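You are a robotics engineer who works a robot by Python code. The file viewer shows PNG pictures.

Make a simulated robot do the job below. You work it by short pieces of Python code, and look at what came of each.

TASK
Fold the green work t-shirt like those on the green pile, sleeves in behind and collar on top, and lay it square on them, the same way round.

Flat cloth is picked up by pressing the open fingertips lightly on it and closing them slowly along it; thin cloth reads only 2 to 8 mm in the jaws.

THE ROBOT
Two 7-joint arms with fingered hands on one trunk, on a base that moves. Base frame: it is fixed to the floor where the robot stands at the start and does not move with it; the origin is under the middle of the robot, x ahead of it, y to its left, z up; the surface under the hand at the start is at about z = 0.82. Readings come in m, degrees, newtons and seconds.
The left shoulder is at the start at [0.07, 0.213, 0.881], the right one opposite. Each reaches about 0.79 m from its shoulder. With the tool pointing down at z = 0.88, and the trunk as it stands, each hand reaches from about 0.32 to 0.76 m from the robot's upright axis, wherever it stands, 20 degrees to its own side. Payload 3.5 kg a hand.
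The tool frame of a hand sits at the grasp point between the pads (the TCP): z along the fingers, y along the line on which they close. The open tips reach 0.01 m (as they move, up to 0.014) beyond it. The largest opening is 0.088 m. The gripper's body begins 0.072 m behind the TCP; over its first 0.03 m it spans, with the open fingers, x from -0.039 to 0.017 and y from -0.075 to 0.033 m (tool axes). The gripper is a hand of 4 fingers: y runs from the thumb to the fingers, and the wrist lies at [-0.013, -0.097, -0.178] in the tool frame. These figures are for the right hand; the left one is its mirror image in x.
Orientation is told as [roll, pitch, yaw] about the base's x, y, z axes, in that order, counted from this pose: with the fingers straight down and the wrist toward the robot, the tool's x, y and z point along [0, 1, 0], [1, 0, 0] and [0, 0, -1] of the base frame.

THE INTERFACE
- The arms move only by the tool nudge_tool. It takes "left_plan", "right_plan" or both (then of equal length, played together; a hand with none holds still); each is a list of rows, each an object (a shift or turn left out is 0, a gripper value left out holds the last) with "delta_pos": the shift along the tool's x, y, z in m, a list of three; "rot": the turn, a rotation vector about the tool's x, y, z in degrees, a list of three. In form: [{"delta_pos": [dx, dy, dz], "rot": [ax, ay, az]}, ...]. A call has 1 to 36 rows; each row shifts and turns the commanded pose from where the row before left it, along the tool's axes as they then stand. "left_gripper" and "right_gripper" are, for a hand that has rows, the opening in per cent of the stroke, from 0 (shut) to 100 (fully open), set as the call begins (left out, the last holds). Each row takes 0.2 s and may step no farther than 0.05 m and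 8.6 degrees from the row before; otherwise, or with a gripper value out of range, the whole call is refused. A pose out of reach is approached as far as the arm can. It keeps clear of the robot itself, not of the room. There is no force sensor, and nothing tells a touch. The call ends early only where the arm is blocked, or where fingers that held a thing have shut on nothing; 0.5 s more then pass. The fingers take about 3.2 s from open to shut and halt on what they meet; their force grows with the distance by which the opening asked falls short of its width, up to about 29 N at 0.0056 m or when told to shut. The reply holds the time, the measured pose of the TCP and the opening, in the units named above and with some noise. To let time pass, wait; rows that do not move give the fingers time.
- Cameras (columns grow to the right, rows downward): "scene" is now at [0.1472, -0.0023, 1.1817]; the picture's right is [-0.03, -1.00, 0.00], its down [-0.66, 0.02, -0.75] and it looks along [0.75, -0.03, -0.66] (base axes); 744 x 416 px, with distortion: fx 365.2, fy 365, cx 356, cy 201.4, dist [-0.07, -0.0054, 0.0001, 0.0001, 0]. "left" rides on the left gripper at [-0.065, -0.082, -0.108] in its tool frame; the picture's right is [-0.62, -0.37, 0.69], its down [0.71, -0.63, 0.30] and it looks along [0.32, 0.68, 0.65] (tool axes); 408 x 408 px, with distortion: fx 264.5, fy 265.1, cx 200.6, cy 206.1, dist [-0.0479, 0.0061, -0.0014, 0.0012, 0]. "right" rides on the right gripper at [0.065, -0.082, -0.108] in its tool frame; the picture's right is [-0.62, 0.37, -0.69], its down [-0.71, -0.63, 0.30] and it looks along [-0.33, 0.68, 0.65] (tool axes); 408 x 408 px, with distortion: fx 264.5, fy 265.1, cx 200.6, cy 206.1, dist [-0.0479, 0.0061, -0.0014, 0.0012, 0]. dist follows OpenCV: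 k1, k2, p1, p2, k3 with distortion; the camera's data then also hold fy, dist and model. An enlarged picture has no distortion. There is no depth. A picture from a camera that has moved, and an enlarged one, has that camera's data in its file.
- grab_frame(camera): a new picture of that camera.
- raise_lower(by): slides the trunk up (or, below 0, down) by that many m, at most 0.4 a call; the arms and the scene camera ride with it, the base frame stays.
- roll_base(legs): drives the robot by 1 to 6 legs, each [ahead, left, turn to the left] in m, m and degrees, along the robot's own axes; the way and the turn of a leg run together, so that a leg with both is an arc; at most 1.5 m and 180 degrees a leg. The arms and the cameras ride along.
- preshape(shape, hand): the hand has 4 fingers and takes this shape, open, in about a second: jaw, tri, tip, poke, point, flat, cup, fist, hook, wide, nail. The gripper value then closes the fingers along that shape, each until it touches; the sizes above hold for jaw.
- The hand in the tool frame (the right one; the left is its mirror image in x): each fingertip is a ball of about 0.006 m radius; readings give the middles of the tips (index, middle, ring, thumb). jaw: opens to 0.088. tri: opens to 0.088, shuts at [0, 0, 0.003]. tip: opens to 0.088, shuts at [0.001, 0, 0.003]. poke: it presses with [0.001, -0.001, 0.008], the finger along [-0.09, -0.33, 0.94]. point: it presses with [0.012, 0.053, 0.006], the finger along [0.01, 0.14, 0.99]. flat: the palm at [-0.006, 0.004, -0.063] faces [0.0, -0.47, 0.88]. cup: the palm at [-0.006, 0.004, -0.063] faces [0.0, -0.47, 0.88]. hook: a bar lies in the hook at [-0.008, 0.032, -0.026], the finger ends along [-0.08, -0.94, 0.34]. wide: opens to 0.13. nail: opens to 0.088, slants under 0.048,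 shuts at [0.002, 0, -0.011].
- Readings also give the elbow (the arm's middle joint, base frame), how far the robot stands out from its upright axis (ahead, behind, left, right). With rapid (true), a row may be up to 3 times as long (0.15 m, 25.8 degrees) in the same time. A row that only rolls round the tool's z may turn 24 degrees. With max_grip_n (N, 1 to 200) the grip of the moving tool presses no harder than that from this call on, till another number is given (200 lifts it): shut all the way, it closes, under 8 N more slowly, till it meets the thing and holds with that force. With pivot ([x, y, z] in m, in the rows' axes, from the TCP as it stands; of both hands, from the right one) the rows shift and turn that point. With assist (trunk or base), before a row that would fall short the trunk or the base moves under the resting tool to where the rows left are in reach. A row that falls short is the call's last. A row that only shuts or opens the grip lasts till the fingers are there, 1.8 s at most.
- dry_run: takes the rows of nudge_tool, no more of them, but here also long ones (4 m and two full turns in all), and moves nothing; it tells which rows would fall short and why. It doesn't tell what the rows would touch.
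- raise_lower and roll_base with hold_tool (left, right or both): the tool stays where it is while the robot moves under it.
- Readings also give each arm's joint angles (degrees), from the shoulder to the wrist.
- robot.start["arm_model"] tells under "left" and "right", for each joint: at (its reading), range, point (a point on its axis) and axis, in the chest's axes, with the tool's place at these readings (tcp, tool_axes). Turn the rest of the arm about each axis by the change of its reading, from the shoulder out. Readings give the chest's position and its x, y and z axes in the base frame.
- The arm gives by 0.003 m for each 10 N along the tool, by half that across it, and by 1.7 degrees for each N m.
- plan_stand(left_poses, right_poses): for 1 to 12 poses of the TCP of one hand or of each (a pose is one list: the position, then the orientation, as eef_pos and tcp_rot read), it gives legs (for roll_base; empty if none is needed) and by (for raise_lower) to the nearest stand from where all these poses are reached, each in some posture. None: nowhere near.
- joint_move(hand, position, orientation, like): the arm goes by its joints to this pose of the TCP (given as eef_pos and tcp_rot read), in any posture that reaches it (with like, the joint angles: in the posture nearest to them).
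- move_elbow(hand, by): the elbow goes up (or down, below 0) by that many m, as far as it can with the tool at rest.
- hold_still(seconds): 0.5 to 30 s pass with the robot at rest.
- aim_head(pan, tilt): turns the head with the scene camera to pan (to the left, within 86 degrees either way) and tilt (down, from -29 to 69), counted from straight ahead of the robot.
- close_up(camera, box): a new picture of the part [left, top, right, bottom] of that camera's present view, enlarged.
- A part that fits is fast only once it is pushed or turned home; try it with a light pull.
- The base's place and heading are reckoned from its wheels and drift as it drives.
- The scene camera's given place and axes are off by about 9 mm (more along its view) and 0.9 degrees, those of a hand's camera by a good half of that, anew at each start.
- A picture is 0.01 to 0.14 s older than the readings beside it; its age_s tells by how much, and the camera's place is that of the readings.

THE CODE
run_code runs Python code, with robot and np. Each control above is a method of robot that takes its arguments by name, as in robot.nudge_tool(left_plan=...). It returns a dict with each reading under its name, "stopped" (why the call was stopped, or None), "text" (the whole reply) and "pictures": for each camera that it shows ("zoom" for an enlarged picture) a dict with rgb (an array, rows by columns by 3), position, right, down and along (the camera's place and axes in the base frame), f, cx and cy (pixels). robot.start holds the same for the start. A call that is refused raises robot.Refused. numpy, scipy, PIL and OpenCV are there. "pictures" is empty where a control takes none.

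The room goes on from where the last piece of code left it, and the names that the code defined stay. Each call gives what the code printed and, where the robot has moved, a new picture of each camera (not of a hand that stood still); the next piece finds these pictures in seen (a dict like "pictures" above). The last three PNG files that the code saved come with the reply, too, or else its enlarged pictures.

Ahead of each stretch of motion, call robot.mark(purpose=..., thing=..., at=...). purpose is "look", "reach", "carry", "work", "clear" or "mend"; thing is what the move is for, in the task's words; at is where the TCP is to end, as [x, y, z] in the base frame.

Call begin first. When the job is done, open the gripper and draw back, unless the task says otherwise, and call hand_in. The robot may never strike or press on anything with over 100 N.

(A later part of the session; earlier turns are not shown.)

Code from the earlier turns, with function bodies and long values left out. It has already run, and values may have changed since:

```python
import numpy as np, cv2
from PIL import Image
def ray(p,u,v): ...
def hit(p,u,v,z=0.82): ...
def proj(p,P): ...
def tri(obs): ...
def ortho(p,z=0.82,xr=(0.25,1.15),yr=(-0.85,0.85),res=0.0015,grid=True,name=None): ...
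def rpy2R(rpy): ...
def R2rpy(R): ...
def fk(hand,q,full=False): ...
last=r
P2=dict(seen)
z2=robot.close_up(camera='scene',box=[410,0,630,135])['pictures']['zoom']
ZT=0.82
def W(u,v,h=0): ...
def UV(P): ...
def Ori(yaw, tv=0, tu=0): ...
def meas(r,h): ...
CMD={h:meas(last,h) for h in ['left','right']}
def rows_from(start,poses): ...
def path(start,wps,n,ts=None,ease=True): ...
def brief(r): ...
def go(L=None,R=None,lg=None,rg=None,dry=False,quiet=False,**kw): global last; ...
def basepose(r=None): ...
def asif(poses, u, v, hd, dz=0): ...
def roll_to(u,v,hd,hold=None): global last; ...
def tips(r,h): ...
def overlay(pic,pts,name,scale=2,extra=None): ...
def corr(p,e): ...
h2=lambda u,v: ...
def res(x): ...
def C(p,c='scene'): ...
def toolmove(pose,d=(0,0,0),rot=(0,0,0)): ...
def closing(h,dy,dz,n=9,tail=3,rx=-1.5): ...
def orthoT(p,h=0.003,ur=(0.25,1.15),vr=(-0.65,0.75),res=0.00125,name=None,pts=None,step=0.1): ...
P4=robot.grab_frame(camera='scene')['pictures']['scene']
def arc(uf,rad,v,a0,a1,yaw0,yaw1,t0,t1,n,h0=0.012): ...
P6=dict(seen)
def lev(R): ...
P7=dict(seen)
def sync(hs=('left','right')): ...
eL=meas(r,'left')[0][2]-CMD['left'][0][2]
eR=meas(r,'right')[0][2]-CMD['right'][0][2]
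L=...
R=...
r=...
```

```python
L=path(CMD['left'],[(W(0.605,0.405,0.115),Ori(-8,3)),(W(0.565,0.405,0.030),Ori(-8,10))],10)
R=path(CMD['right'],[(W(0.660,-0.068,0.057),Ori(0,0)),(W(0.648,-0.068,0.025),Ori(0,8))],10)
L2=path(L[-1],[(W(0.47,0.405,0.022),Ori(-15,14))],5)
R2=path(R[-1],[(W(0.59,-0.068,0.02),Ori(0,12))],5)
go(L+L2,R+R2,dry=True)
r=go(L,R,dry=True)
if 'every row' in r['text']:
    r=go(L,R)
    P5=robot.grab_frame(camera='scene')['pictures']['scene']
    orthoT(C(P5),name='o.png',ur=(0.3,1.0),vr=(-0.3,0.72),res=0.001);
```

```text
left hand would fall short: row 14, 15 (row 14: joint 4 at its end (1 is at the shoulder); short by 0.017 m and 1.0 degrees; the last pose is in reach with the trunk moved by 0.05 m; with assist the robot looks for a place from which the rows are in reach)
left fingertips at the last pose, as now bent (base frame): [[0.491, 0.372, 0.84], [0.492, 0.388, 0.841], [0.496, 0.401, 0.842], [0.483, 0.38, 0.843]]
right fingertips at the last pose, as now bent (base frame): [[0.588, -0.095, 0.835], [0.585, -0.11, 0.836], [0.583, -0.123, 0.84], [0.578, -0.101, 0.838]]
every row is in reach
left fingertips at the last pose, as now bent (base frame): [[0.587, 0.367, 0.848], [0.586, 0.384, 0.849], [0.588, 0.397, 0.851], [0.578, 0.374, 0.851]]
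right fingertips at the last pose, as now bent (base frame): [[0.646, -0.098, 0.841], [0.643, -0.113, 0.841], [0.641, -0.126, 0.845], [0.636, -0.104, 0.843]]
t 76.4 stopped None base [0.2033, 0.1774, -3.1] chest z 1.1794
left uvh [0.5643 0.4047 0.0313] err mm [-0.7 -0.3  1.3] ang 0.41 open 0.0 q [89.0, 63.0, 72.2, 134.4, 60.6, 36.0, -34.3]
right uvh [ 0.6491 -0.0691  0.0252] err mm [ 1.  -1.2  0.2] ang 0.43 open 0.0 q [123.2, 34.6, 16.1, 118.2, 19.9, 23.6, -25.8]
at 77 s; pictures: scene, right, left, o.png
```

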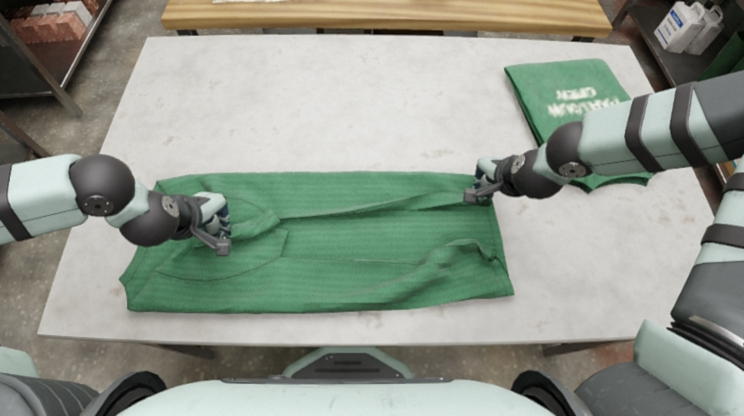

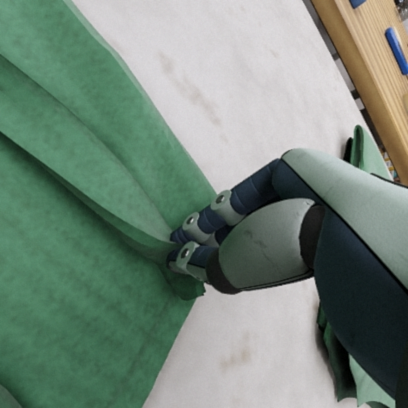

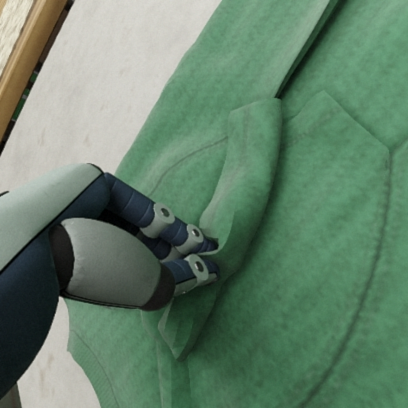

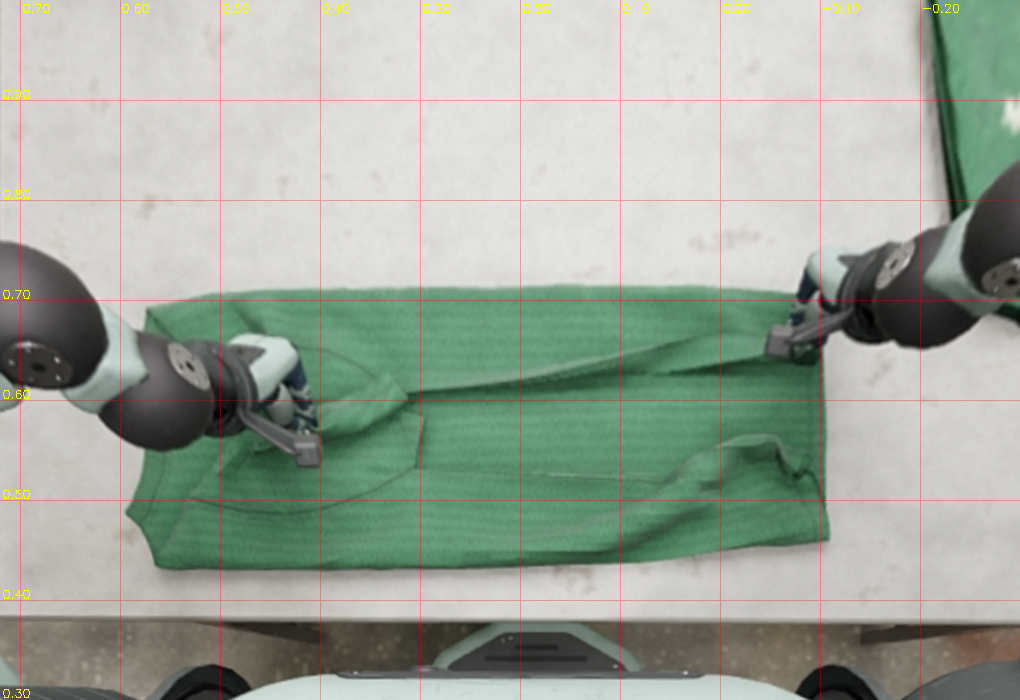

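```python
r=robot.raise_lower(by=0.08,hold_tool='both'); last=r; brief(r); sync()
L=path(CMD['left'],[(W(0.556,0.405,0.028),Ori(-12,13))],3)
R=path(CMD['right'],[(W(0.641,-0.069,0.0245),Ori(0,12))],3)
L2=path(L[-1],[(W(0.553,0.405,0.028),Ori(-12,14)),(W(0.465,0.388,0.028),Ori(-15,14)),(W(0.455,0.385,0.06),Ori(-20,14))],17,ts=[0.27,0.82,1],ease=False)
R2=path(R[-1],[(W(0.638,-0.069,0.0245),Ori(0,12)),(W(0.572,-0.066,0.0245),Ori(0,12)),(W(0.565,-0.064,0.06),Ori(5,12))],17,ts=[0.27,0.82,1],ease=False)
r=go(L+L2,R+R2,dry=True)
if 'every row' in r['text']:
    go(L,R,quiet=True)
    r=go(L2,R2,lg=45,rg=36)
    P5=robot.grab_frame(camera='scene')['pictures']['scene']
    orthoT(C(P5),name='o.png',ur=(0.3,1.0),vr=(-0.3,0.72),res=0.001);
```

```text
t 82.3 stopped None base [0.2033, 0.1774, -3.1] chest z 1.2587
left uvh [0.5645 0.4039 0.0312] err mm [-0.5 -1.1  1.2] ang 0.45 open 0.0 q [74.8, 61.2, 68.3, 124.2, 39.4, 43.6, -52.8]
right uvh [ 0.6494 -0.0695  0.0244] err mm [ 1.3 -1.6 -0.6] ang 0.49 open 0.0 q [106.7, 32.5, 17.4, 108.4, 11.8, 28.8, -29.8]
every row is in reach
left fingertips at the last pose, as now bent (base frame): [[0.474, 0.354, 0.878], [0.478, 0.37, 0.878], [0.482, 0.382, 0.879], [0.466, 0.363, 0.881]]
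right fingertips at the last pose, as now bent (base frame): [[0.561, -0.088, 0.877], [0.56, -0.103, 0.877], [0.559, -0.116, 0.881], [0.552, -0.094, 0.88]]
t 87.6 stopped None base [0.2033, 0.1774, -3.1] chest z 1.2591
left uvh [0.4545 0.3855 0.0616] err mm [-0.4  0.5  1.6] ang 0.31 open 0.0401 q [75.8, 72.3, 61.9, 143.5, 36.6, 45.8, -62.8]
right uvh [ 0.5643 -0.0634  0.0612] err mm [-0.7  0.7  1.2] ang 0.15 open 0.0315 q [117.8, 38.2, 10.2, 127.3, 11.3, 32.5, -35.3]
at 88 s; pictures: scene, right, left, o.png
```

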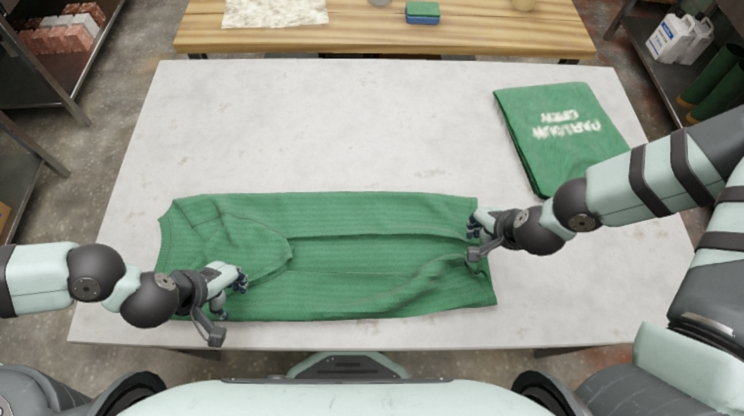

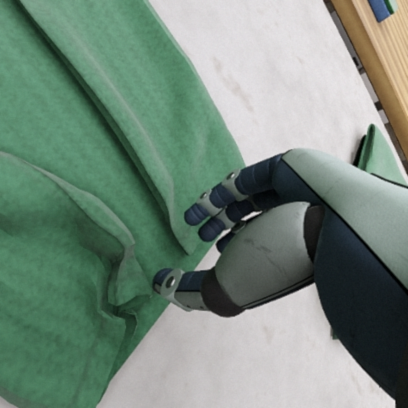

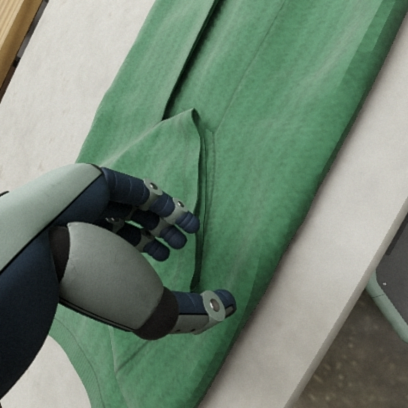

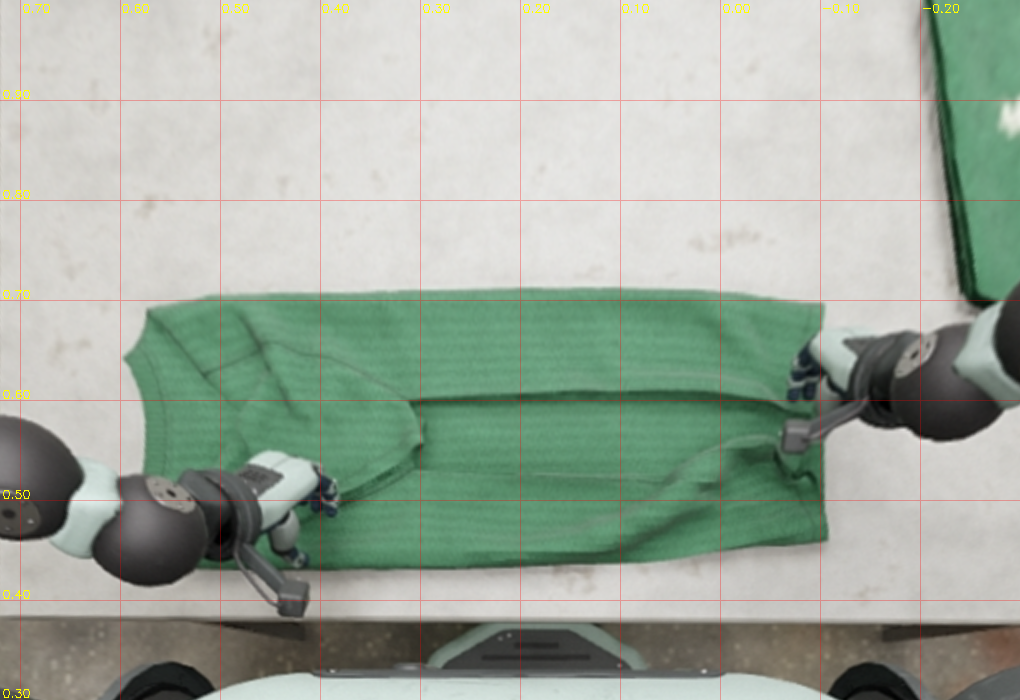

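```python
P8=dict(seen)
robot.close_up(camera='scene',box=[140,180,360,335])
robot.close_up(camera='scene',box=[340,185,540,330])
robot.close_up(camera='right',box=[0,130,270,400]);
```

```text
at 88 s; pictures: 104_zoom.png, 105_zoom.png, 106_zoom.png
```

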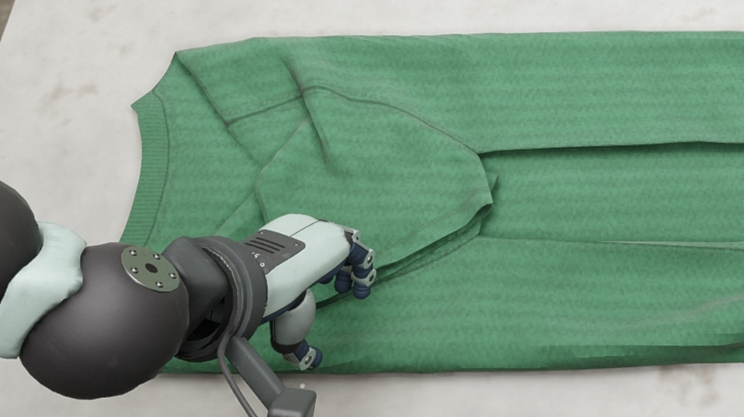

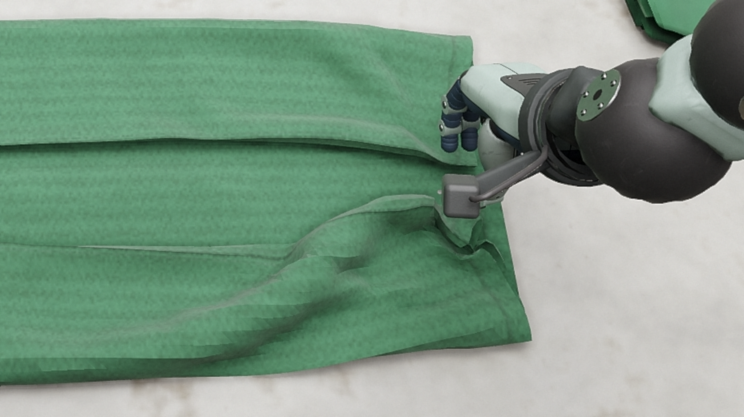

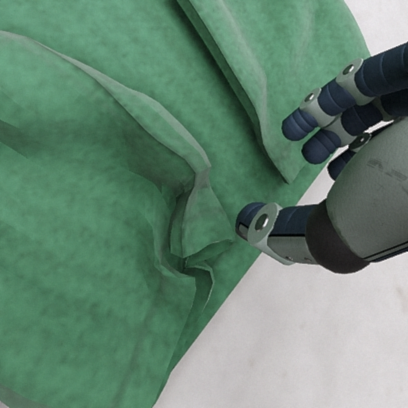

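```python
zp=robot.close_up(camera='scene',box=[470,65,670,205])['pictures']['zoom']
ims=[]
for p in [z2,P4,P6['scene'],zp]:
    ims.append(orthoT(C(p),h=0.035,ur=(0.6,1.1),vr=(-0.6,-0.13),res=0.001,step=0.05))
Image.fromarray(np.vstack([np.hstack(ims[:2]),np.hstack(ims[2:])])).save('o.png')
Image.fromarray(zp['rgb']).save('zp.png')
for p in [z2,P4,P6['scene'],zp]: print(UV(C(p)['position']))
```

```text
[0.1239 0.0003 0.6325]
[0.1238 0.183  0.632 ]
[0.3141 0.1802 0.6327]
[0.3131 0.18   0.7124]
at 88 s; pictures: o.png, zp.png
```

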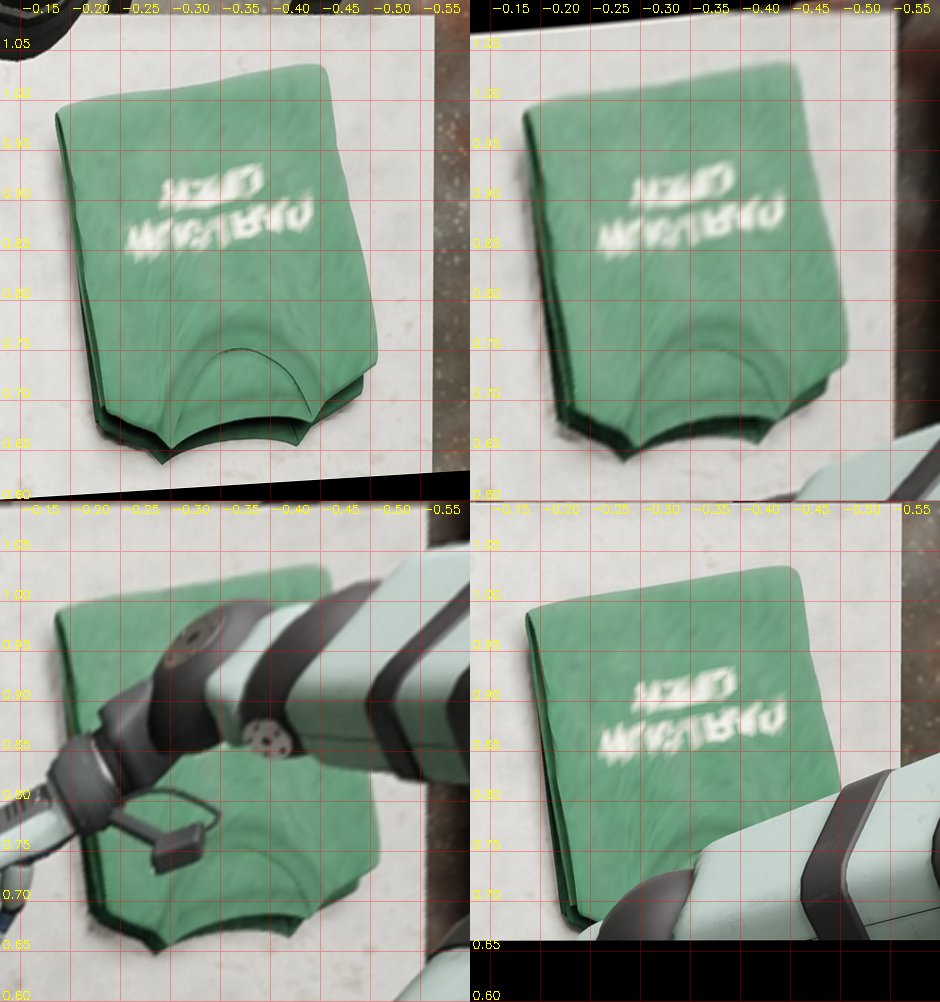

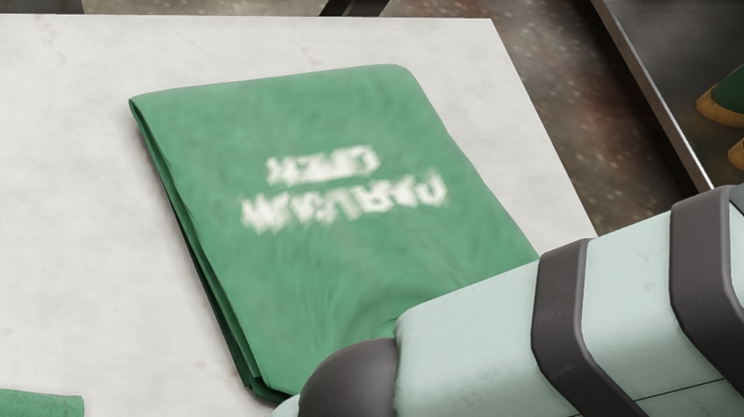

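```python
print('legs',UV(hit(C(P2['scene']),497,314,0)),UV(hit(C(P4),536,305,0)),UV(hit(C(P4),220,305,0)))
PA=np.radians(9.3); PF=np.array([1.013,-0.321]); pa=np.array([np.cos(PA),np.sin(PA)]); pl=np.array([-np.sin(PA),np.cos(PA)])
def pile(s,side,h): q=PF-s*pa+side*pl; return W(q[0],q[1],h)
def seq(h1,h2_,pst,sp=15):
    out=[]
    for u0,u1,yaw,side in [(0.487,0.474,90-sp,1),(0.672,0.659,90+sp,-1)]:
        a=[(W(u0,-0.07,0.12),Ori(yaw)),(W(u0,-0.07,0.01),Ori(yaw)),(W(u0,-0.01,0.17),Ori(yaw)),(W(u0,0.12,0.27),Ori(yaw))]
        b=[(W(u1,0.12+h2_[1]-h1[1],0.27),Ori(yaw)),(W(u1,0.48,0.17),Ori(yaw)),(W(u1,0.53,0.02),Ori(yaw)),(W(u1,0.575,0.03),Ori(yaw,0,-10)),(W(u1,0.53,0.015),Ori(yaw)),(W(u1,0.42,0.25),Ori(yaw)),(W(u1,0.33,0.37),Ori(yaw,0,20))]
        c=[(pile(0.25,side*0.093,0.38),Ori(9-side*sp,-25)),(pile(0.0,side*0.093,0.36),Ori(9-side*sp,-35)),(pile(0.15,side*0.093,0.2),Ori(9-side*sp,-15)),(pile(0.29,side*0.093,0.06),Ori(9-side*sp,5)),(pile(0.38,side*0.093,0.06),Ori(9-side*sp,12))]
        out.append(asif(a,*h1)+asif(b,*h2_)+asif(c,*pst))
    return out
for h1,h2_ in [((0.12,-0.28,40),(0.12,0.05,40)),((0.14,-0.25,50),(0.14,0.08,50)),((0.10,-0.32,50),(0.10,0.05,50)),((0.17,-0.25,60),(0.17,0.08,60)),((0.08,-0.22,30),(0.08,0.15,30))]:
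    L,R=seq(h1,h2_,(0.21,-0.26,0))
    r=robot.dry_run(left_plan=rows_from(CMD['left'],L),right_plan=rows_from(CMD['right'],R))
    print(h1,h2_,[l for l in r['text'].split('\n') if 'fingertips' not in l])
```

```text
legs [ 0.4169 -0.5689 -0.82  ] [ 0.4213 -0.5658 -0.82  ] [ 0.4213  0.695  -0.82  ]
(0.12, -0.28, 40) (0.12, 0.05, 40) ["left hand would fall short: row 1, 2, 3, 11, 12 (row 1: the arm would meet the robot's body; short by 0.039 m and 7.0 degrees; another posture of the arm reaches the last pose; with assist the robot looks for a place from which the rows are in reach)", 'right hand would fall short: row 6, 7, 8, 9, 10 (row 6: the arm is stretched; short by 0.047 m and 0.0 degrees; another posture of the arm reaches the last pose; with assist the robot looks for a place from which the rows are in reach)']
(0.14, -0.25, 50) (0.14, 0.08, 50) ['left hand would fall short: row 1, 2, 3, 4, 11, 12 (row 1: joint 2, 5 at its end (1 is at the shoulder); short by 0.102 m and 13.0 degrees; another posture of the arm reaches the last pose; with assist the robot looks for a place from which the rows are in reach)', 'right hand would fall short: row 7, 8, 9 (row 7: the arm is stretched; short by 0.039 m and 0.0 degrees; another posture of the arm reaches the last pose; with assist the robot looks for a place from which the rows are in reach)']
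(0.1, -0.32, 50) (0.1, 0.05, 50) ['left hand would fall short: row 1, 2, 3, 11, 12 (row 1: joint 2, 5 at its end (1 is at the shoulder); short by 0.049 m and 6.0 degrees; another posture of the arm reaches the last pose; with assist the robot looks for a place from which the rows are in reach)', 'right hand would fall short: row 7, 8, 9, 10 (row 7: the arm is stretched; short by 0.136 m and 0.0 degrees; another posture of the arm reaches the last pose; with assist the robot looks for a place from which the rows are in reach)']
(0.17, -0.25, 60) (0.17, 0.08, 60) ['left hand would fall short: row 1, 2, 3, 4, 11, 12 (row 1: joint 4 at its end (1 is at the shoulder); short by 0.366 m and 35.0 degrees; another posture of the arm reaches the last pose; with assist the robot looks for a place from which the rows are in reach)', 'right hand would fall short: row 8 (row 8: the arm is stretched; short by 0.02 m and 4.0 degrees; another posture of the arm reaches the last pose; with assist the robot looks for a place from which the rows are in reach)']
(0.08, -0.22, 30) (0.08, 0.15, 30) ['left hand would fall short: row 1, 2, 3, 11, 12 (row 1: joint 2, 5 at its end (1 is at the shoulder); short by 0.046 m and 9.0 degrees; another posture of the arm reaches the last pose; with assist the robot looks for a place from which the rows are in reach)', 'right hand would fall short: row 4, 5, 6, 7, 8, 9, 10 (row 4: the arm is stretched; short by 0.041 m and 0.0 degrees; another posture of the arm reaches the last pose; with assist the robot looks for a place from which the rows are in reach)']
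at 88 s; pictures: scene
```

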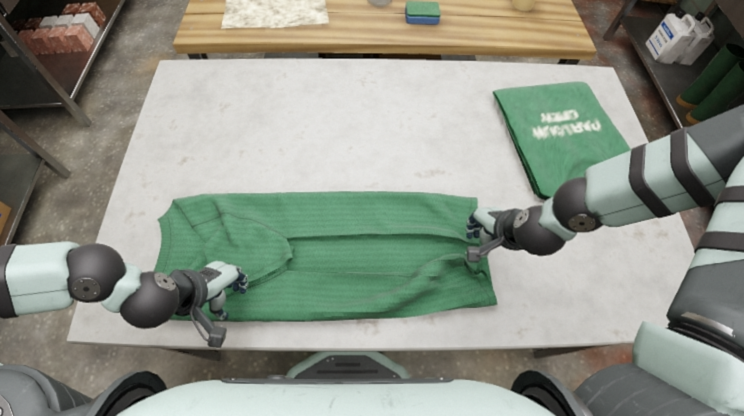

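```python
def dr(L,R,tag=''):
    r=robot.dry_run(left_plan=rows_from(CMD['left'],L),right_plan=rows_from(CMD['right'],R))
    t=[l for l in r['text'].split('\n') if 'fingertips' not in l]
    print(tag,[x[:170] for x in t]); return 'every row' in r['text']
def seq2(h1,h2_,yl=-90,yr=90):
    out=[]
    for u0,u1,yaw in [(0.487,0.474,yl),(0.672,0.659,yr)]:
        d=h2_[1]-h1[1]
        a=[(W(u0+0.03,0.15 if yaw<0 else -0.07,0.10),Ori(yaw*0.7)),(W(u0,-0.07,0.06),Ori(yaw)),(W(u0,-0.07,0.01),Ori(yaw)),(W(u0,-0.02,0.15),Ori(yaw)),(W(u0,0.24-d/2,0.275),Ori(yaw))]
        b=[(W(u1,0.24+d/2,0.275),Ori(yaw)),(W(u1,0.48,0.17),Ori(yaw)),(W(u1,0.53,0.02),Ori(yaw)),(W(u1,0.60,0.03),Ori(yaw,0,10)),(W(u1,0.60,0.10),Ori(yaw,0,10))]
        out.append(asif(a,*h1)+asif(b,*h2_))
    return out
for h1,h2_ in [((0.19,0.19,0),(0.19,0.40,0)),((0.19,0.10,0),(0.19,0.34,0)),((0.14,0.10,0),(0.14,0.34,0)),((0.14,0.14,0),(0.14,0.34,0)),((0.14,0.05,0),(0.14,0.34,0)),((0.12,0.19,0),(0.12,0.40,0))]:
    dr(*seq2(h1,h2_),tag=(h1,h2_))
def seq3(st,pst,sp=15):
    out=[]
    for u1,yaw,side in [(0.474,90-sp,1),(0.659,90+sp,-1)]:
        b=[(W(u1,0.53,0.12),Ori(yaw)),(W(u1,0.53,0.015),Ori(yaw)),(W(u1,0.50,0.2),Ori(yaw,0,10)),(W(u1,0.45,0.37),Ori(yaw,0,25))]
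        c=[(pile(0.25,side*0.093,0.38),Ori(9-side*sp,-25)),(pile(0.0,side*0.093,0.36),Ori(9-side*sp,-35)),(pile(0.15,side*0.093,0.2),Ori(9-side*sp,-15)),(pile(0.29,side*0.093,0.06),Ori(9-side*sp,5)),(pile(0.38,side*0.093,0.06),Ori(9-side*sp,12))]
        out.append(asif(b,*st)+asif(c,*pst))
    return out
for st in [(0.22,0.08,60),(0.22,0.12,50),(0.2,0.12,55),(0.22,0.05,55),(0.18,0.15,45)]:
    dr(*seq3(st,(0.21,-0.28,0)),tag=st)
```

```text
((0.19, 0.19, 0), (0.19, 0.4, 0)) ['every row is in reach']
((0.19, 0.1, 0), (0.19, 0.34, 0)) ['left hand would fall short: row 7 (row 7: joint 4 at its end (1 is at the shoulder); short by 0.09 m and 0.0 degrees; another posture of the arm reaches the last pose; wi', "right hand would fall short: row 9, 10 (row 9: the arm would meet the robot's body; short by 0.049 m and 7.0 degrees; another posture of the arm reaches the last pose; wi"]
((0.14, 0.1, 0), (0.14, 0.34, 0)) ['right hand would fall short: row 8, 9, 10 (row 8: joint 2 at its end (1 is at the shoulder); short by 0.036 m and 0.0 degrees; no clear posture reaches the last pose from']
((0.14, 0.14, 0), (0.14, 0.34, 0)) ['right hand would fall short: row 8, 9, 10 (row 8: joint 2 at its end (1 is at the shoulder); short by 0.036 m and 0.0 degrees; no clear posture reaches the last pose from']
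((0.14, 0.05, 0), (0.14, 0.34, 0)) ['right hand would fall short: row 8, 9, 10 (row 8: joint 2 at its end (1 is at the shoulder); short by 0.036 m and 0.0 degrees; no clear posture reaches the last pose from']
((0.12, 0.19, 0), (0.12, 0.4, 0)) ["left hand would fall short: row 3 (row 3: the arm would meet the robot's body; short by 0.005 m and 0.0 degrees; another posture of the arm reaches the last pose; with as", 'right hand would fall short: row 8, 9, 10 (row 8: the arm is stretched; short by 0.005 m and 0.0 degrees; the last pose is in reach with the trunk moved by -0.05 m; with ']
(0.22, 0.08, 60) ["left hand would fall short: row 4 (row 4: the arm would meet the robot's body; short by 0.1 m and 9.0 degrees; another posture of the arm reaches the last pose; with assi"]
(0.22, 0.12, 50) ["left hand would fall short: row 4, 5 (row 4: the arm would meet the robot's body; short by 0.111 m and 10.0 degrees; another posture of the arm reaches the last pose; wit"]
(0.2, 0.12, 55) ["left hand would fall short: row 4, 5 (row 4: the arm would meet the robot's body; short by 0.137 m and 11.0 degrees; another posture of the arm reaches the last pose; wit"]
(0.22, 0.05, 55) ['every row is in reach']
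(0.18, 0.15, 45) ["left hand would fall short: row 4, 5 (row 4: the arm would meet the robot's body; short by 0.141 m and 12.0 degrees; another posture of the arm reaches the last pose; wit"]
at 88 s; pictures: scene
```

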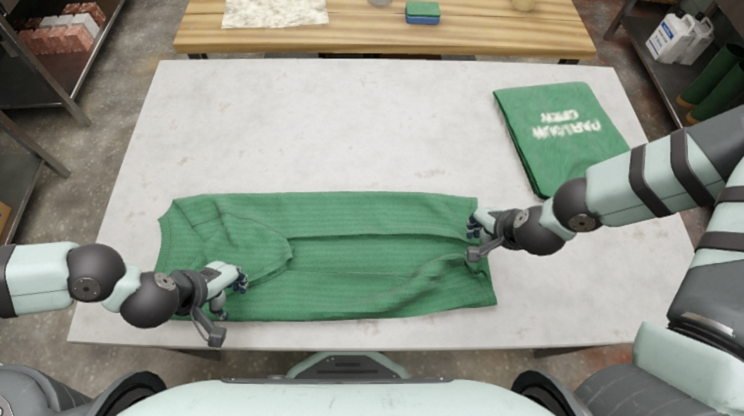

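```python
robot.mark(purpose="reach",thing="green work t-shirt: both hem corners",at=list(W(0.48,-0.072,0.01)))
sync()
gL=(0.481,-0.072); gR=(0.664,-0.069)
L=path(CMD['left'],[(W(0.50,0.20,0.10),Ori(-55,6)),(W(0.485,-0.03,0.075),lev(Ori(-86,1))),(W(*gL,0.04),lev(Ori(-90)))],18,ts=[0.42,0.82,1])
R=path(CMD['right'],[(W(0.645,-0.067,0.07),Ori(55,4)),(W(*gR,0.04),lev(Ori(90)))],18)
if dr(L,R):
    r=go(L,R,lg=46,rg=46)
    print(r['left_elbow'],r['right_elbow'])
    P9=dict(left=robot.grab_frame(camera='left')['pictures']['left'],right=robot.grab_frame(camera='right')['pictures']['right'])
    for h in ['left','right']:
        t=tips(last,h); g=t.copy(); g[:,2]=ZT+0.005
        overlay(C(P9[h],h),t,'ov_%s.png'%h,extra=g); print(h,[UV(x) for x in t])
```

```text
['every row is in reach']
t 92.2 stopped None base [0.2033, 0.1774, -3.1] chest z 1.2584
left uvh [ 0.4795 -0.0725  0.0403] err mm [-1.6 -0.4  0.3] ang 0.32 open 0.0405 q [72.1, -17.3, 69.6, 77.6, 32.0, 14.1, -94.2]
right uvh [ 0.6645 -0.0693  0.04  ] err mm [ 0.5 -0.3  0. ] ang 0.24 open 0.0386 q [101.0, 32.6, 9.2, 77.8, -23.6, -38.6, -105.9]
[0.5318, 0.259, 1.165] [0.4999, -0.2071, 1.2781]
left [array([ 0.4745, -0.0984,  0.0379]), array([ 0.4892, -0.0992,  0.0376]), array([ 0.5021, -0.0993,  0.0404]), array([ 0.4798, -0.0456,  0.0378])]
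right [array([ 0.6602, -0.043 ,  0.0375]), array([ 0.6731, -0.0425,  0.037 ]), array([ 0.6874, -0.0429,  0.0403]), array([ 0.6647, -0.0949,  0.0377])]
at 92 s; pictures: scene, right, left, ov_left.png, ov_right.png
```

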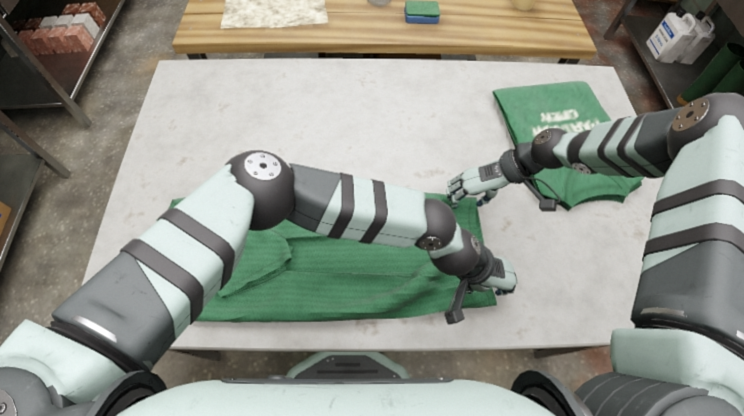

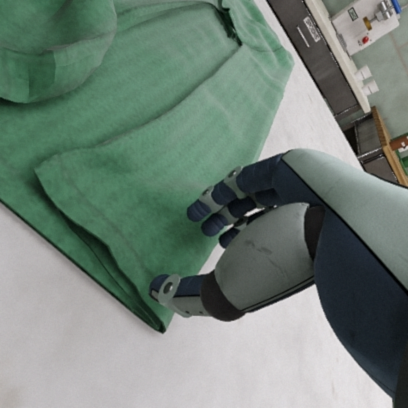

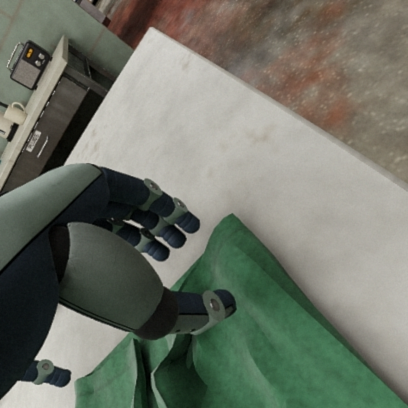

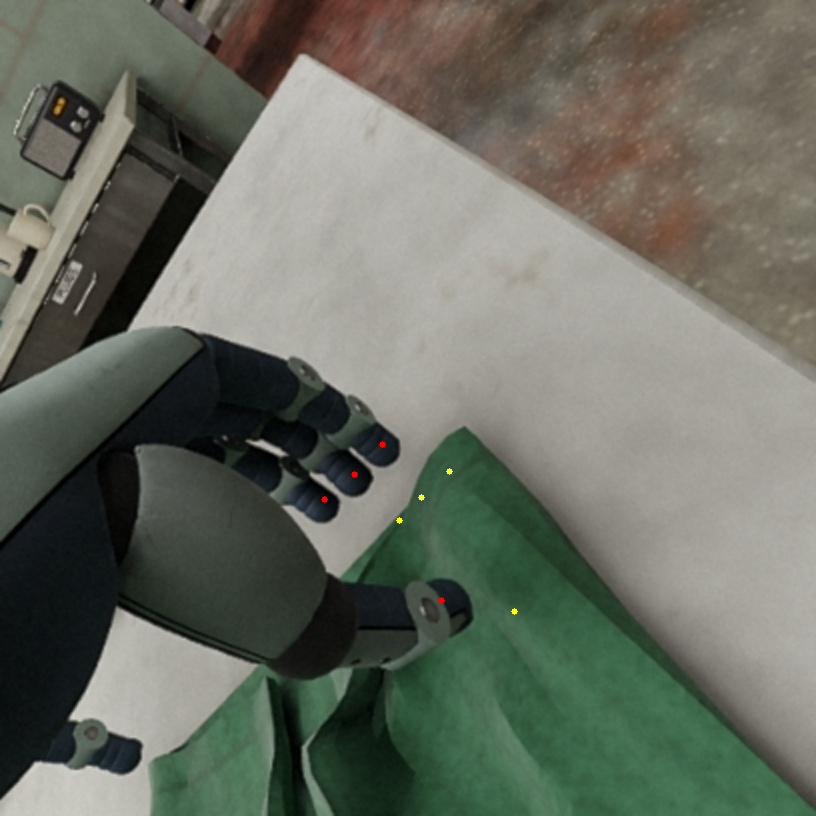

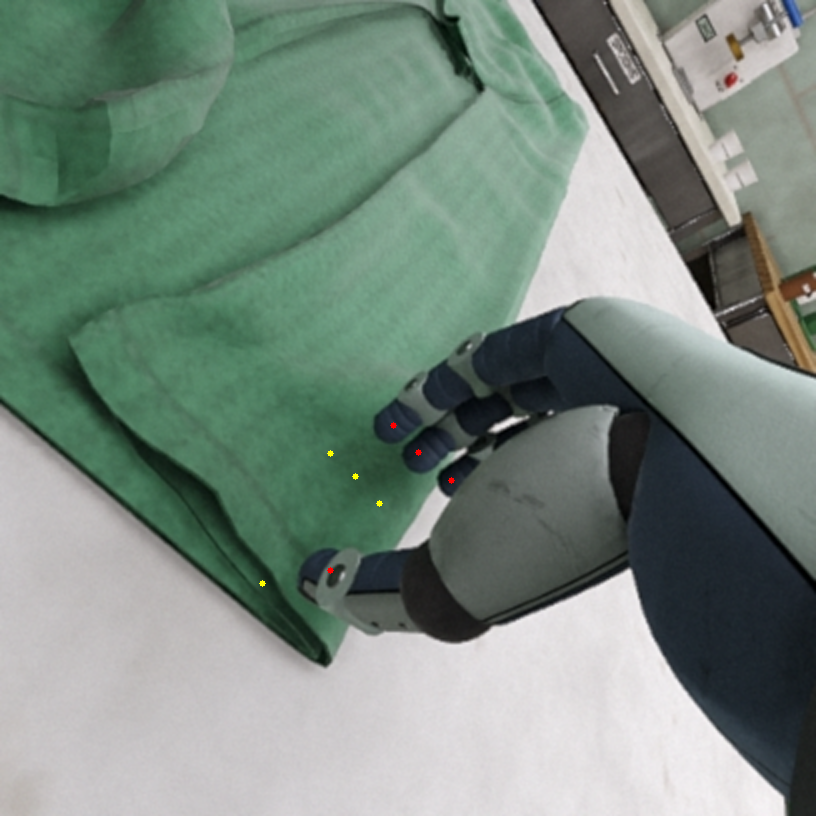

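```python
gL=(0.482,-0.065); gR=(0.664,-0.061)
L=path(CMD['left'],[(W(*gL,0.025),lev(Ori(-90))),(W(*gL,0.009),lev(Ori(-90)))],6)
R=path(CMD['right'],[(W(*gR,0.025),lev(Ori(90))),(W(*gR,0.011),lev(Ori(90)))],6)
r=go(L,R)
eL=meas(r,'left')[0][2]-CMD['left'][0][2]; eR=meas(r,'right')[0][2]-CMD['right'][0][2]
print(eL,eR)
if 0.0012<eL<0.008 and 0.0012<eR<0.008:
    r=go(closing('left',-0.018,0.0032-eL,n=7,rx=0),closing('right',0.018,0.0032-eR,n=7,rx=0),lg=0,rg=0)
    print(r['left_fingertips'],r['right_fingertips'])
```

```text
t 93.9 stopped None base [0.2033, 0.1774, -3.1] chest z 1.2593
left uvh [ 0.4804 -0.0659  0.0128] err mm [-1.6 -0.9  3.8] ang 0.32 open 0.0406 q [68.3, -16.9, 67.0, 74.1, 28.7, 13.5, -98.3]
right uvh [ 0.6644 -0.0607  0.0148] err mm [0.4 0.3 3.8] ang 0.36 open 0.0394 q [95.2, 31.1, 11.4, 73.5, -24.5, -37.6, -105.5]
0.0038000000000000256 0.0038000000000000256
t 96.4 stopped None base [0.2033, 0.1774, -3.1] chest z 1.259
left uvh [ 0.4796 -0.0493  0.0139] err mm [-2.5 -2.1  4.8] ang 0.58 open 0.0019 q [69.3, -13.4, 66.6, 79.3, 27.8, 14.8, -97.9]
right uvh [ 0.6647 -0.0424  0.0151] err mm [0.8 0.6 3. ] ang 0.3 open 0.0 q [95.8, 29.4, 11.8, 75.5, -23.9, -35.2, -104.8]
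[[-0.0048, 0.003, 0.0035], [0.0095, 0.0041, 0.0042], [0.0231, -0.0006, 0.0003], [-0.0006, -0.0142, 0.003]] [[0.0048, 0.0001, 0.0028], [-0.0079, 0.0008, 0.003], [-0.0235, 0.0009, 0.0017], [0.0003, -0.013, 0.003]]
at 97 s; pictures: scene, right, left
```

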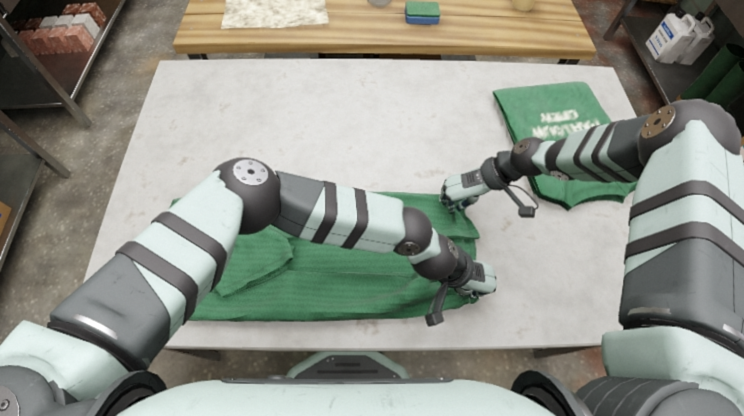

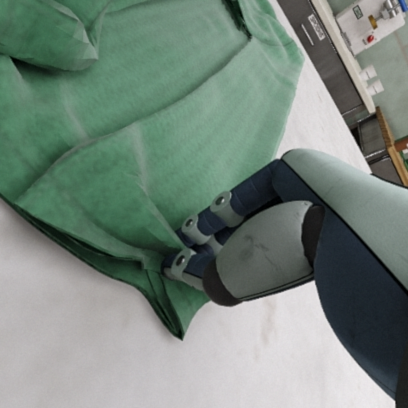

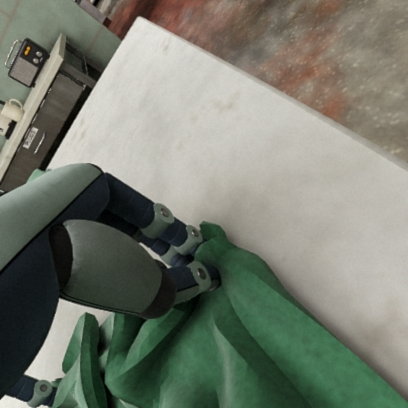

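```python
robot.mark(purpose="work",thing="green work t-shirt: fold the hem up to the shoulders",at=list(W(0.475,0.50,0.032)))
L=path(CMD['left'],[(W(0.480,-0.022,0.06),Ori(-90)),(W(0.479,0.03,0.15),Ori(-90)),(W(0.477,0.095,0.235),Ori(-90))],13,ts=[0.22,0.62,1])
R=path(CMD['right'],[(W(0.665,-0.019,0.06),Ori(90)),(W(0.664,0.032,0.15),Ori(90)),(W(0.662,0.097,0.235),Ori(90))],13,ts=[0.22,0.62,1])
L2=path(L[-1],[(W(0.475,0.19,0.15),Ori(-90)),(W(0.474,0.26,0.075),Ori(-90)),(W(0.474,0.29,0.032),Ori(-90)),(W(0.474,0.385,0.032),Ori(-90))],10)
R2=path(R[-1],[(W(0.66,0.19,0.15),Ori(90)),(W(0.659,0.26,0.075),Ori(90)),(W(0.659,0.29,0.032),Ori(90)),(W(0.659,0.385,0.032),Ori(90,0,10))],10)
dr(L+L2,R+R2)
if dr(L,R):
    r=go(L,R)
```

```text
['every row is in reach']
 ['every row is in reach']
t 100.1 stopped None base [0.2033, 0.1774, -3.1] chest z 1.2594
left uvh [0.4767 0.0951 0.2357] err mm [-0.3  0.1  0.7] ang 0.51 open 0.0 q [98.5, 15.2, 89.9, 127.0, 52.5, 6.4, -67.7]
right uvh [0.6624 0.0973 0.2349] err mm [ 0.4  0.3 -0.1] ang 0.24 open 0.0 q [132.6, 20.0, 20.2, 102.6, -10.8, -33.1, -84.3]
at 100 s; pictures: scene, right, left
```

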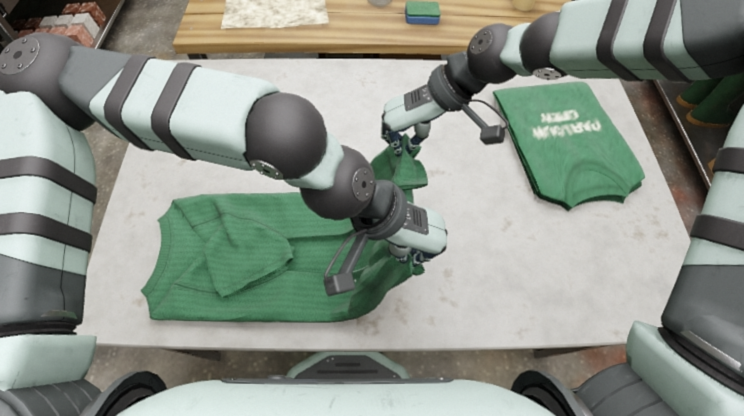

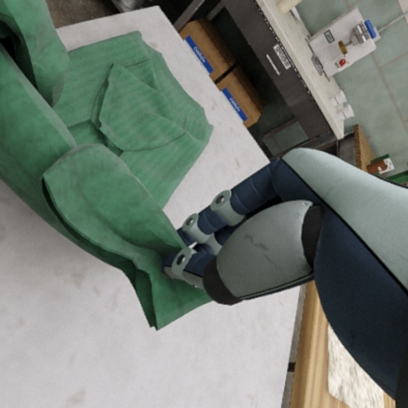

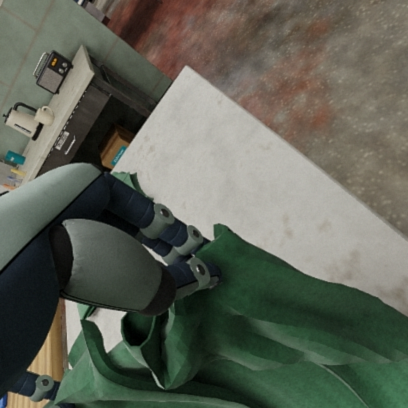

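```python
b=UV(basepose()[0]); print(b)
roll_to(b[0],b[1]+0.21,0)
P5=robot.grab_frame(camera='scene')['pictures']['scene']
orthoT(C(P5),name='o.png',ur=(0.3,1.0),vr=(-0.3,0.72),res=0.001);
```

```text
[ 0.1937  0.1878 -0.82  ]
t 105.8 stopped None base [0.2126, 0.3926, -3.2] chest z 1.2592
left uvh [0.476  0.3058 0.2359] err mm [0. 0. 0.] ang 0.0 open 0.0 q [98.7, 15.1, 89.8, 127.3, 52.6, 6.9, -67.6]
right uvh [0.6621 0.3084 0.2348] err mm [0. 0. 0.] ang 0.0 open 0.0 q [132.6, 19.8, 20.2, 102.5, -10.7, -33.2, -84.3]
at 107 s; pictures: scene, right, left, o.png
```

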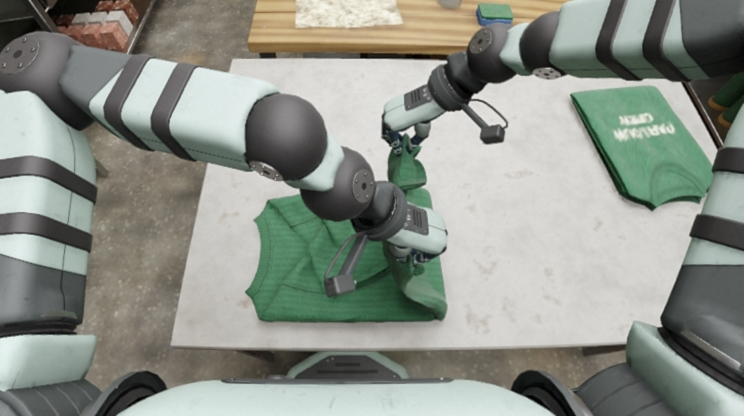

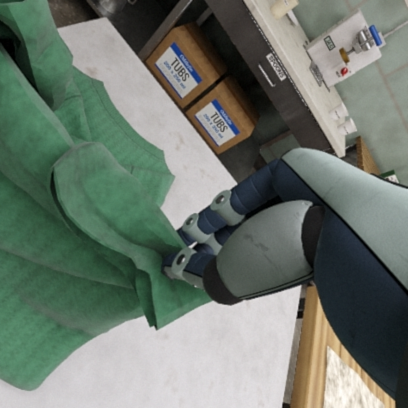

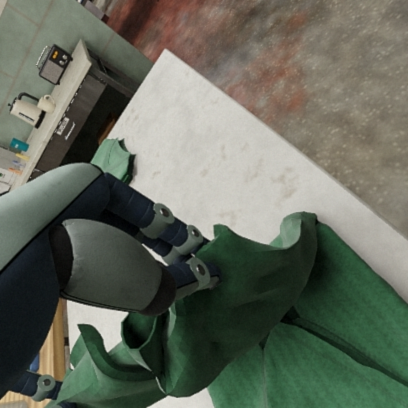

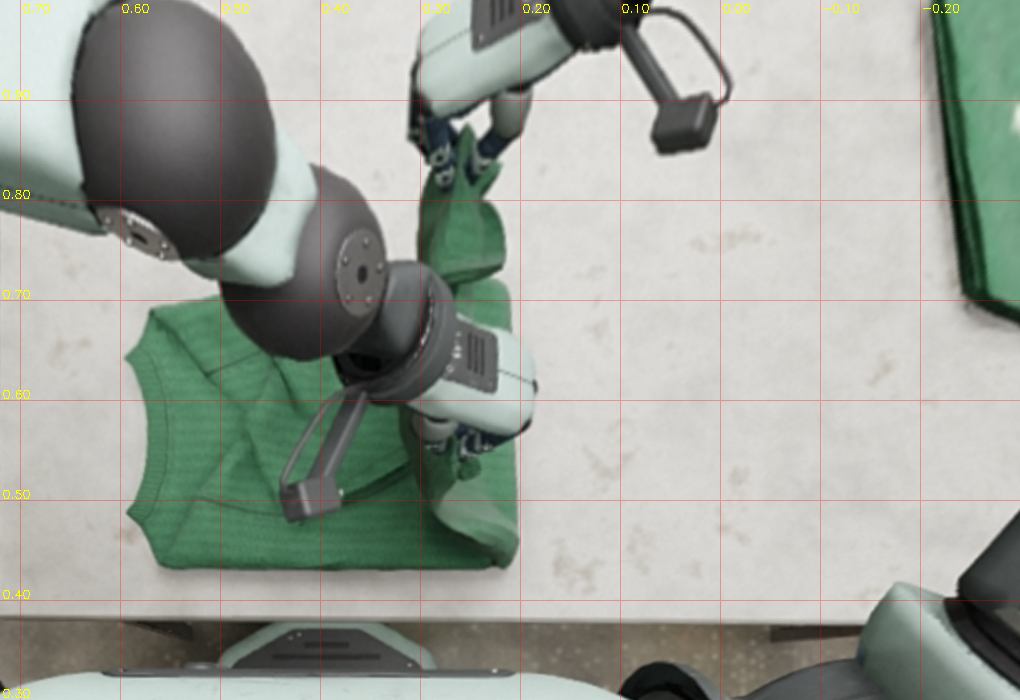

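```python
print({h:UV(CMD[h][0]) for h in CMD}, last['time'])
L=path(CMD['left'],[(W(0.474,0.395,0.175),Ori(-90)),(W(0.472,0.465,0.095),Ori(-90)),(W(0.471,0.495,0.036),Ori(-90))],14,ts=[0.42,0.78,1])
R=path(CMD['right'],[(W(0.661,0.397,0.175),Ori(90)),(W(0.660,0.467,0.095),Ori(90)),(W(0.660,0.497,0.036),Ori(90))],14,ts=[0.42,0.78,1])
if dr(L,R):
    r=go(L,R)
    P5=robot.grab_frame(camera='scene')['pictures']['scene']
    orthoT(C(P5),h=0.01,name='o.png',ur=(0.35,0.85),vr=(0.1,0.72),res=0.0007,step=0.05);
```

```text
{'left': array([0.476 , 0.3058, 0.2359]), 'right': array([0.6621, 0.3084, 0.2348])} 105.8
 ['every row is in reach']
t 114.3 stopped None base [0.2126, 0.3926, -3.2] chest z 1.2598
left uvh [0.4712 0.4947 0.035 ] err mm [ 0.1 -0.3 -1. ] ang 0.41 open 0.0 q [68.4, 54.7, 69.7, 126.4, 30.1, 13.3, -127.2]
right uvh [0.6603 0.4961 0.0356] err mm [ 0.3 -0.9 -0.4] ang 0.28 open 0.0 q [94.3, -9.2, 28.2, 70.3, -9.2, -17.3, -77.1]
at 114 s; pictures: scene, right, left, o.png
```

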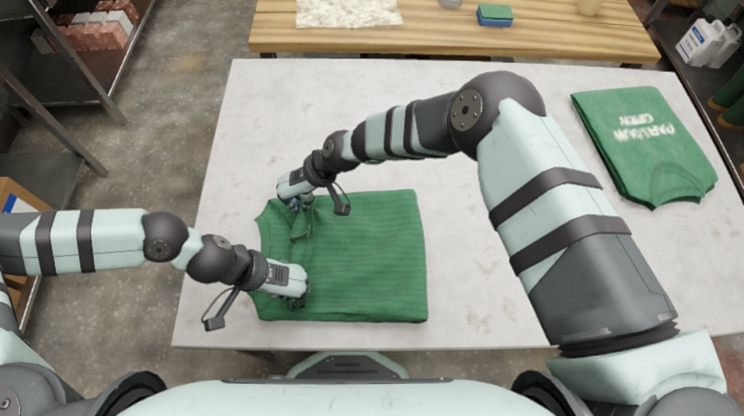

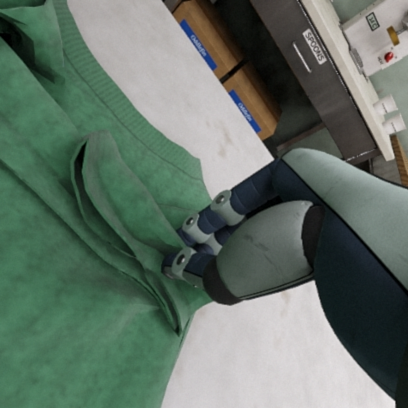

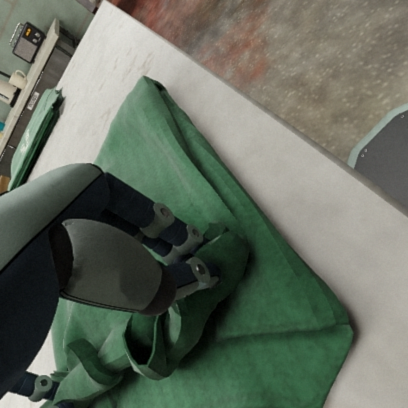

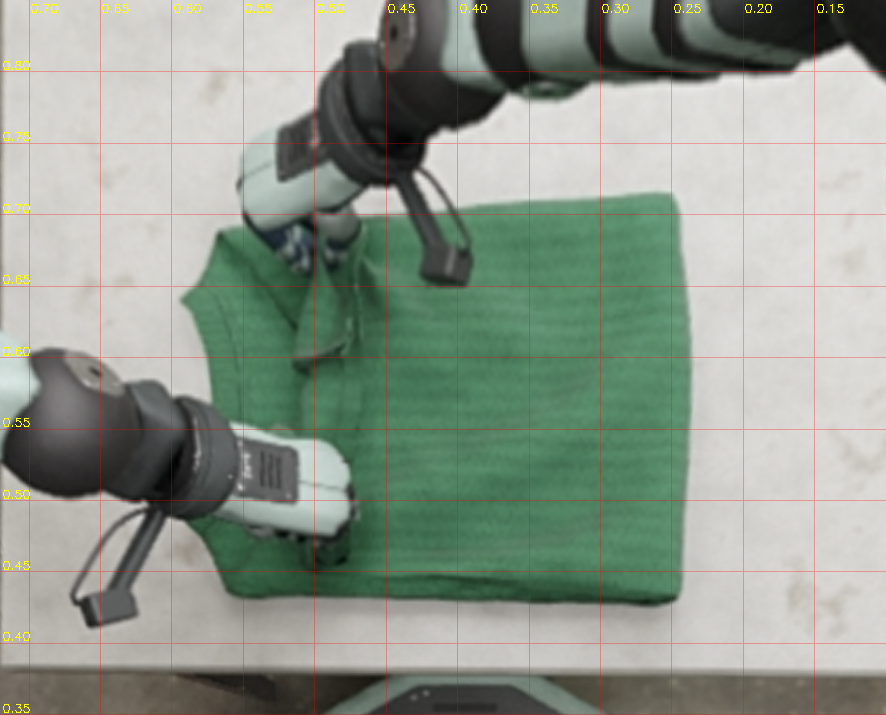

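```python
robot.mark(purpose="clear",thing="green work t-shirt: stroke the hem flat and let go",at=list(W(0.471,0.60,0.07)))
L=path(CMD['left'],[(W(0.471,0.497,0.0325),Ori(-90,0,12))],3)
R=path(CMD['right'],[(W(0.660,0.499,0.0325),Ori(90,0,12))],3)
L2=path(L[-1],[(W(0.471,0.499,0.0325),Ori(-90,0,12)),(W(0.473,0.592,0.030),Ori(-90,0,12)),(W(0.473,0.598,0.075),Ori(-88,0,12))],18,ts=[0.27,0.82,1],ease=False)
R2=path(R[-1],[(W(0.660,0.501,0.0325),Ori(90,0,12)),(W(0.657,0.592,0.030),Ori(90,0,12)),(W(0.657,0.596,0.075),Ori(90,0,12))],18,ts=[0.27,0.82,1],ease=False)
if dr(L+L2,R+R2):
    go(L,R,quiet=True)
    r=go(L2,R2,lg=46,rg=46)
    P5=robot.grab_frame(camera='scene')['pictures']['scene']
    orthoT(C(P5),h=0.01,name='o.png',ur=(0.35,0.85),vr=(0.1,0.72),res=0.0007,step=0.05);
```

```text
['every row is in reach']
t 121.4 stopped None base [0.2126, 0.3926, -3.2] chest z 1.2597
left uvh [0.4734 0.5976 0.0748] err mm [ 0.4 -0.4 -0.2] ang 0.22 open 0.0403 q [81.3, 68.8, 69.8, 134.1, 48.1, 10.1, -122.3]
right uvh [0.6566 0.5944 0.074 ] err mm [-0.5 -1.6 -1. ] ang 0.23 open 0.0405 q [89.7, -13.6, 36.9, 61.1, -11.7, -18.1, -75.6]
at 121 s; pictures: scene, right, left, o.png
```

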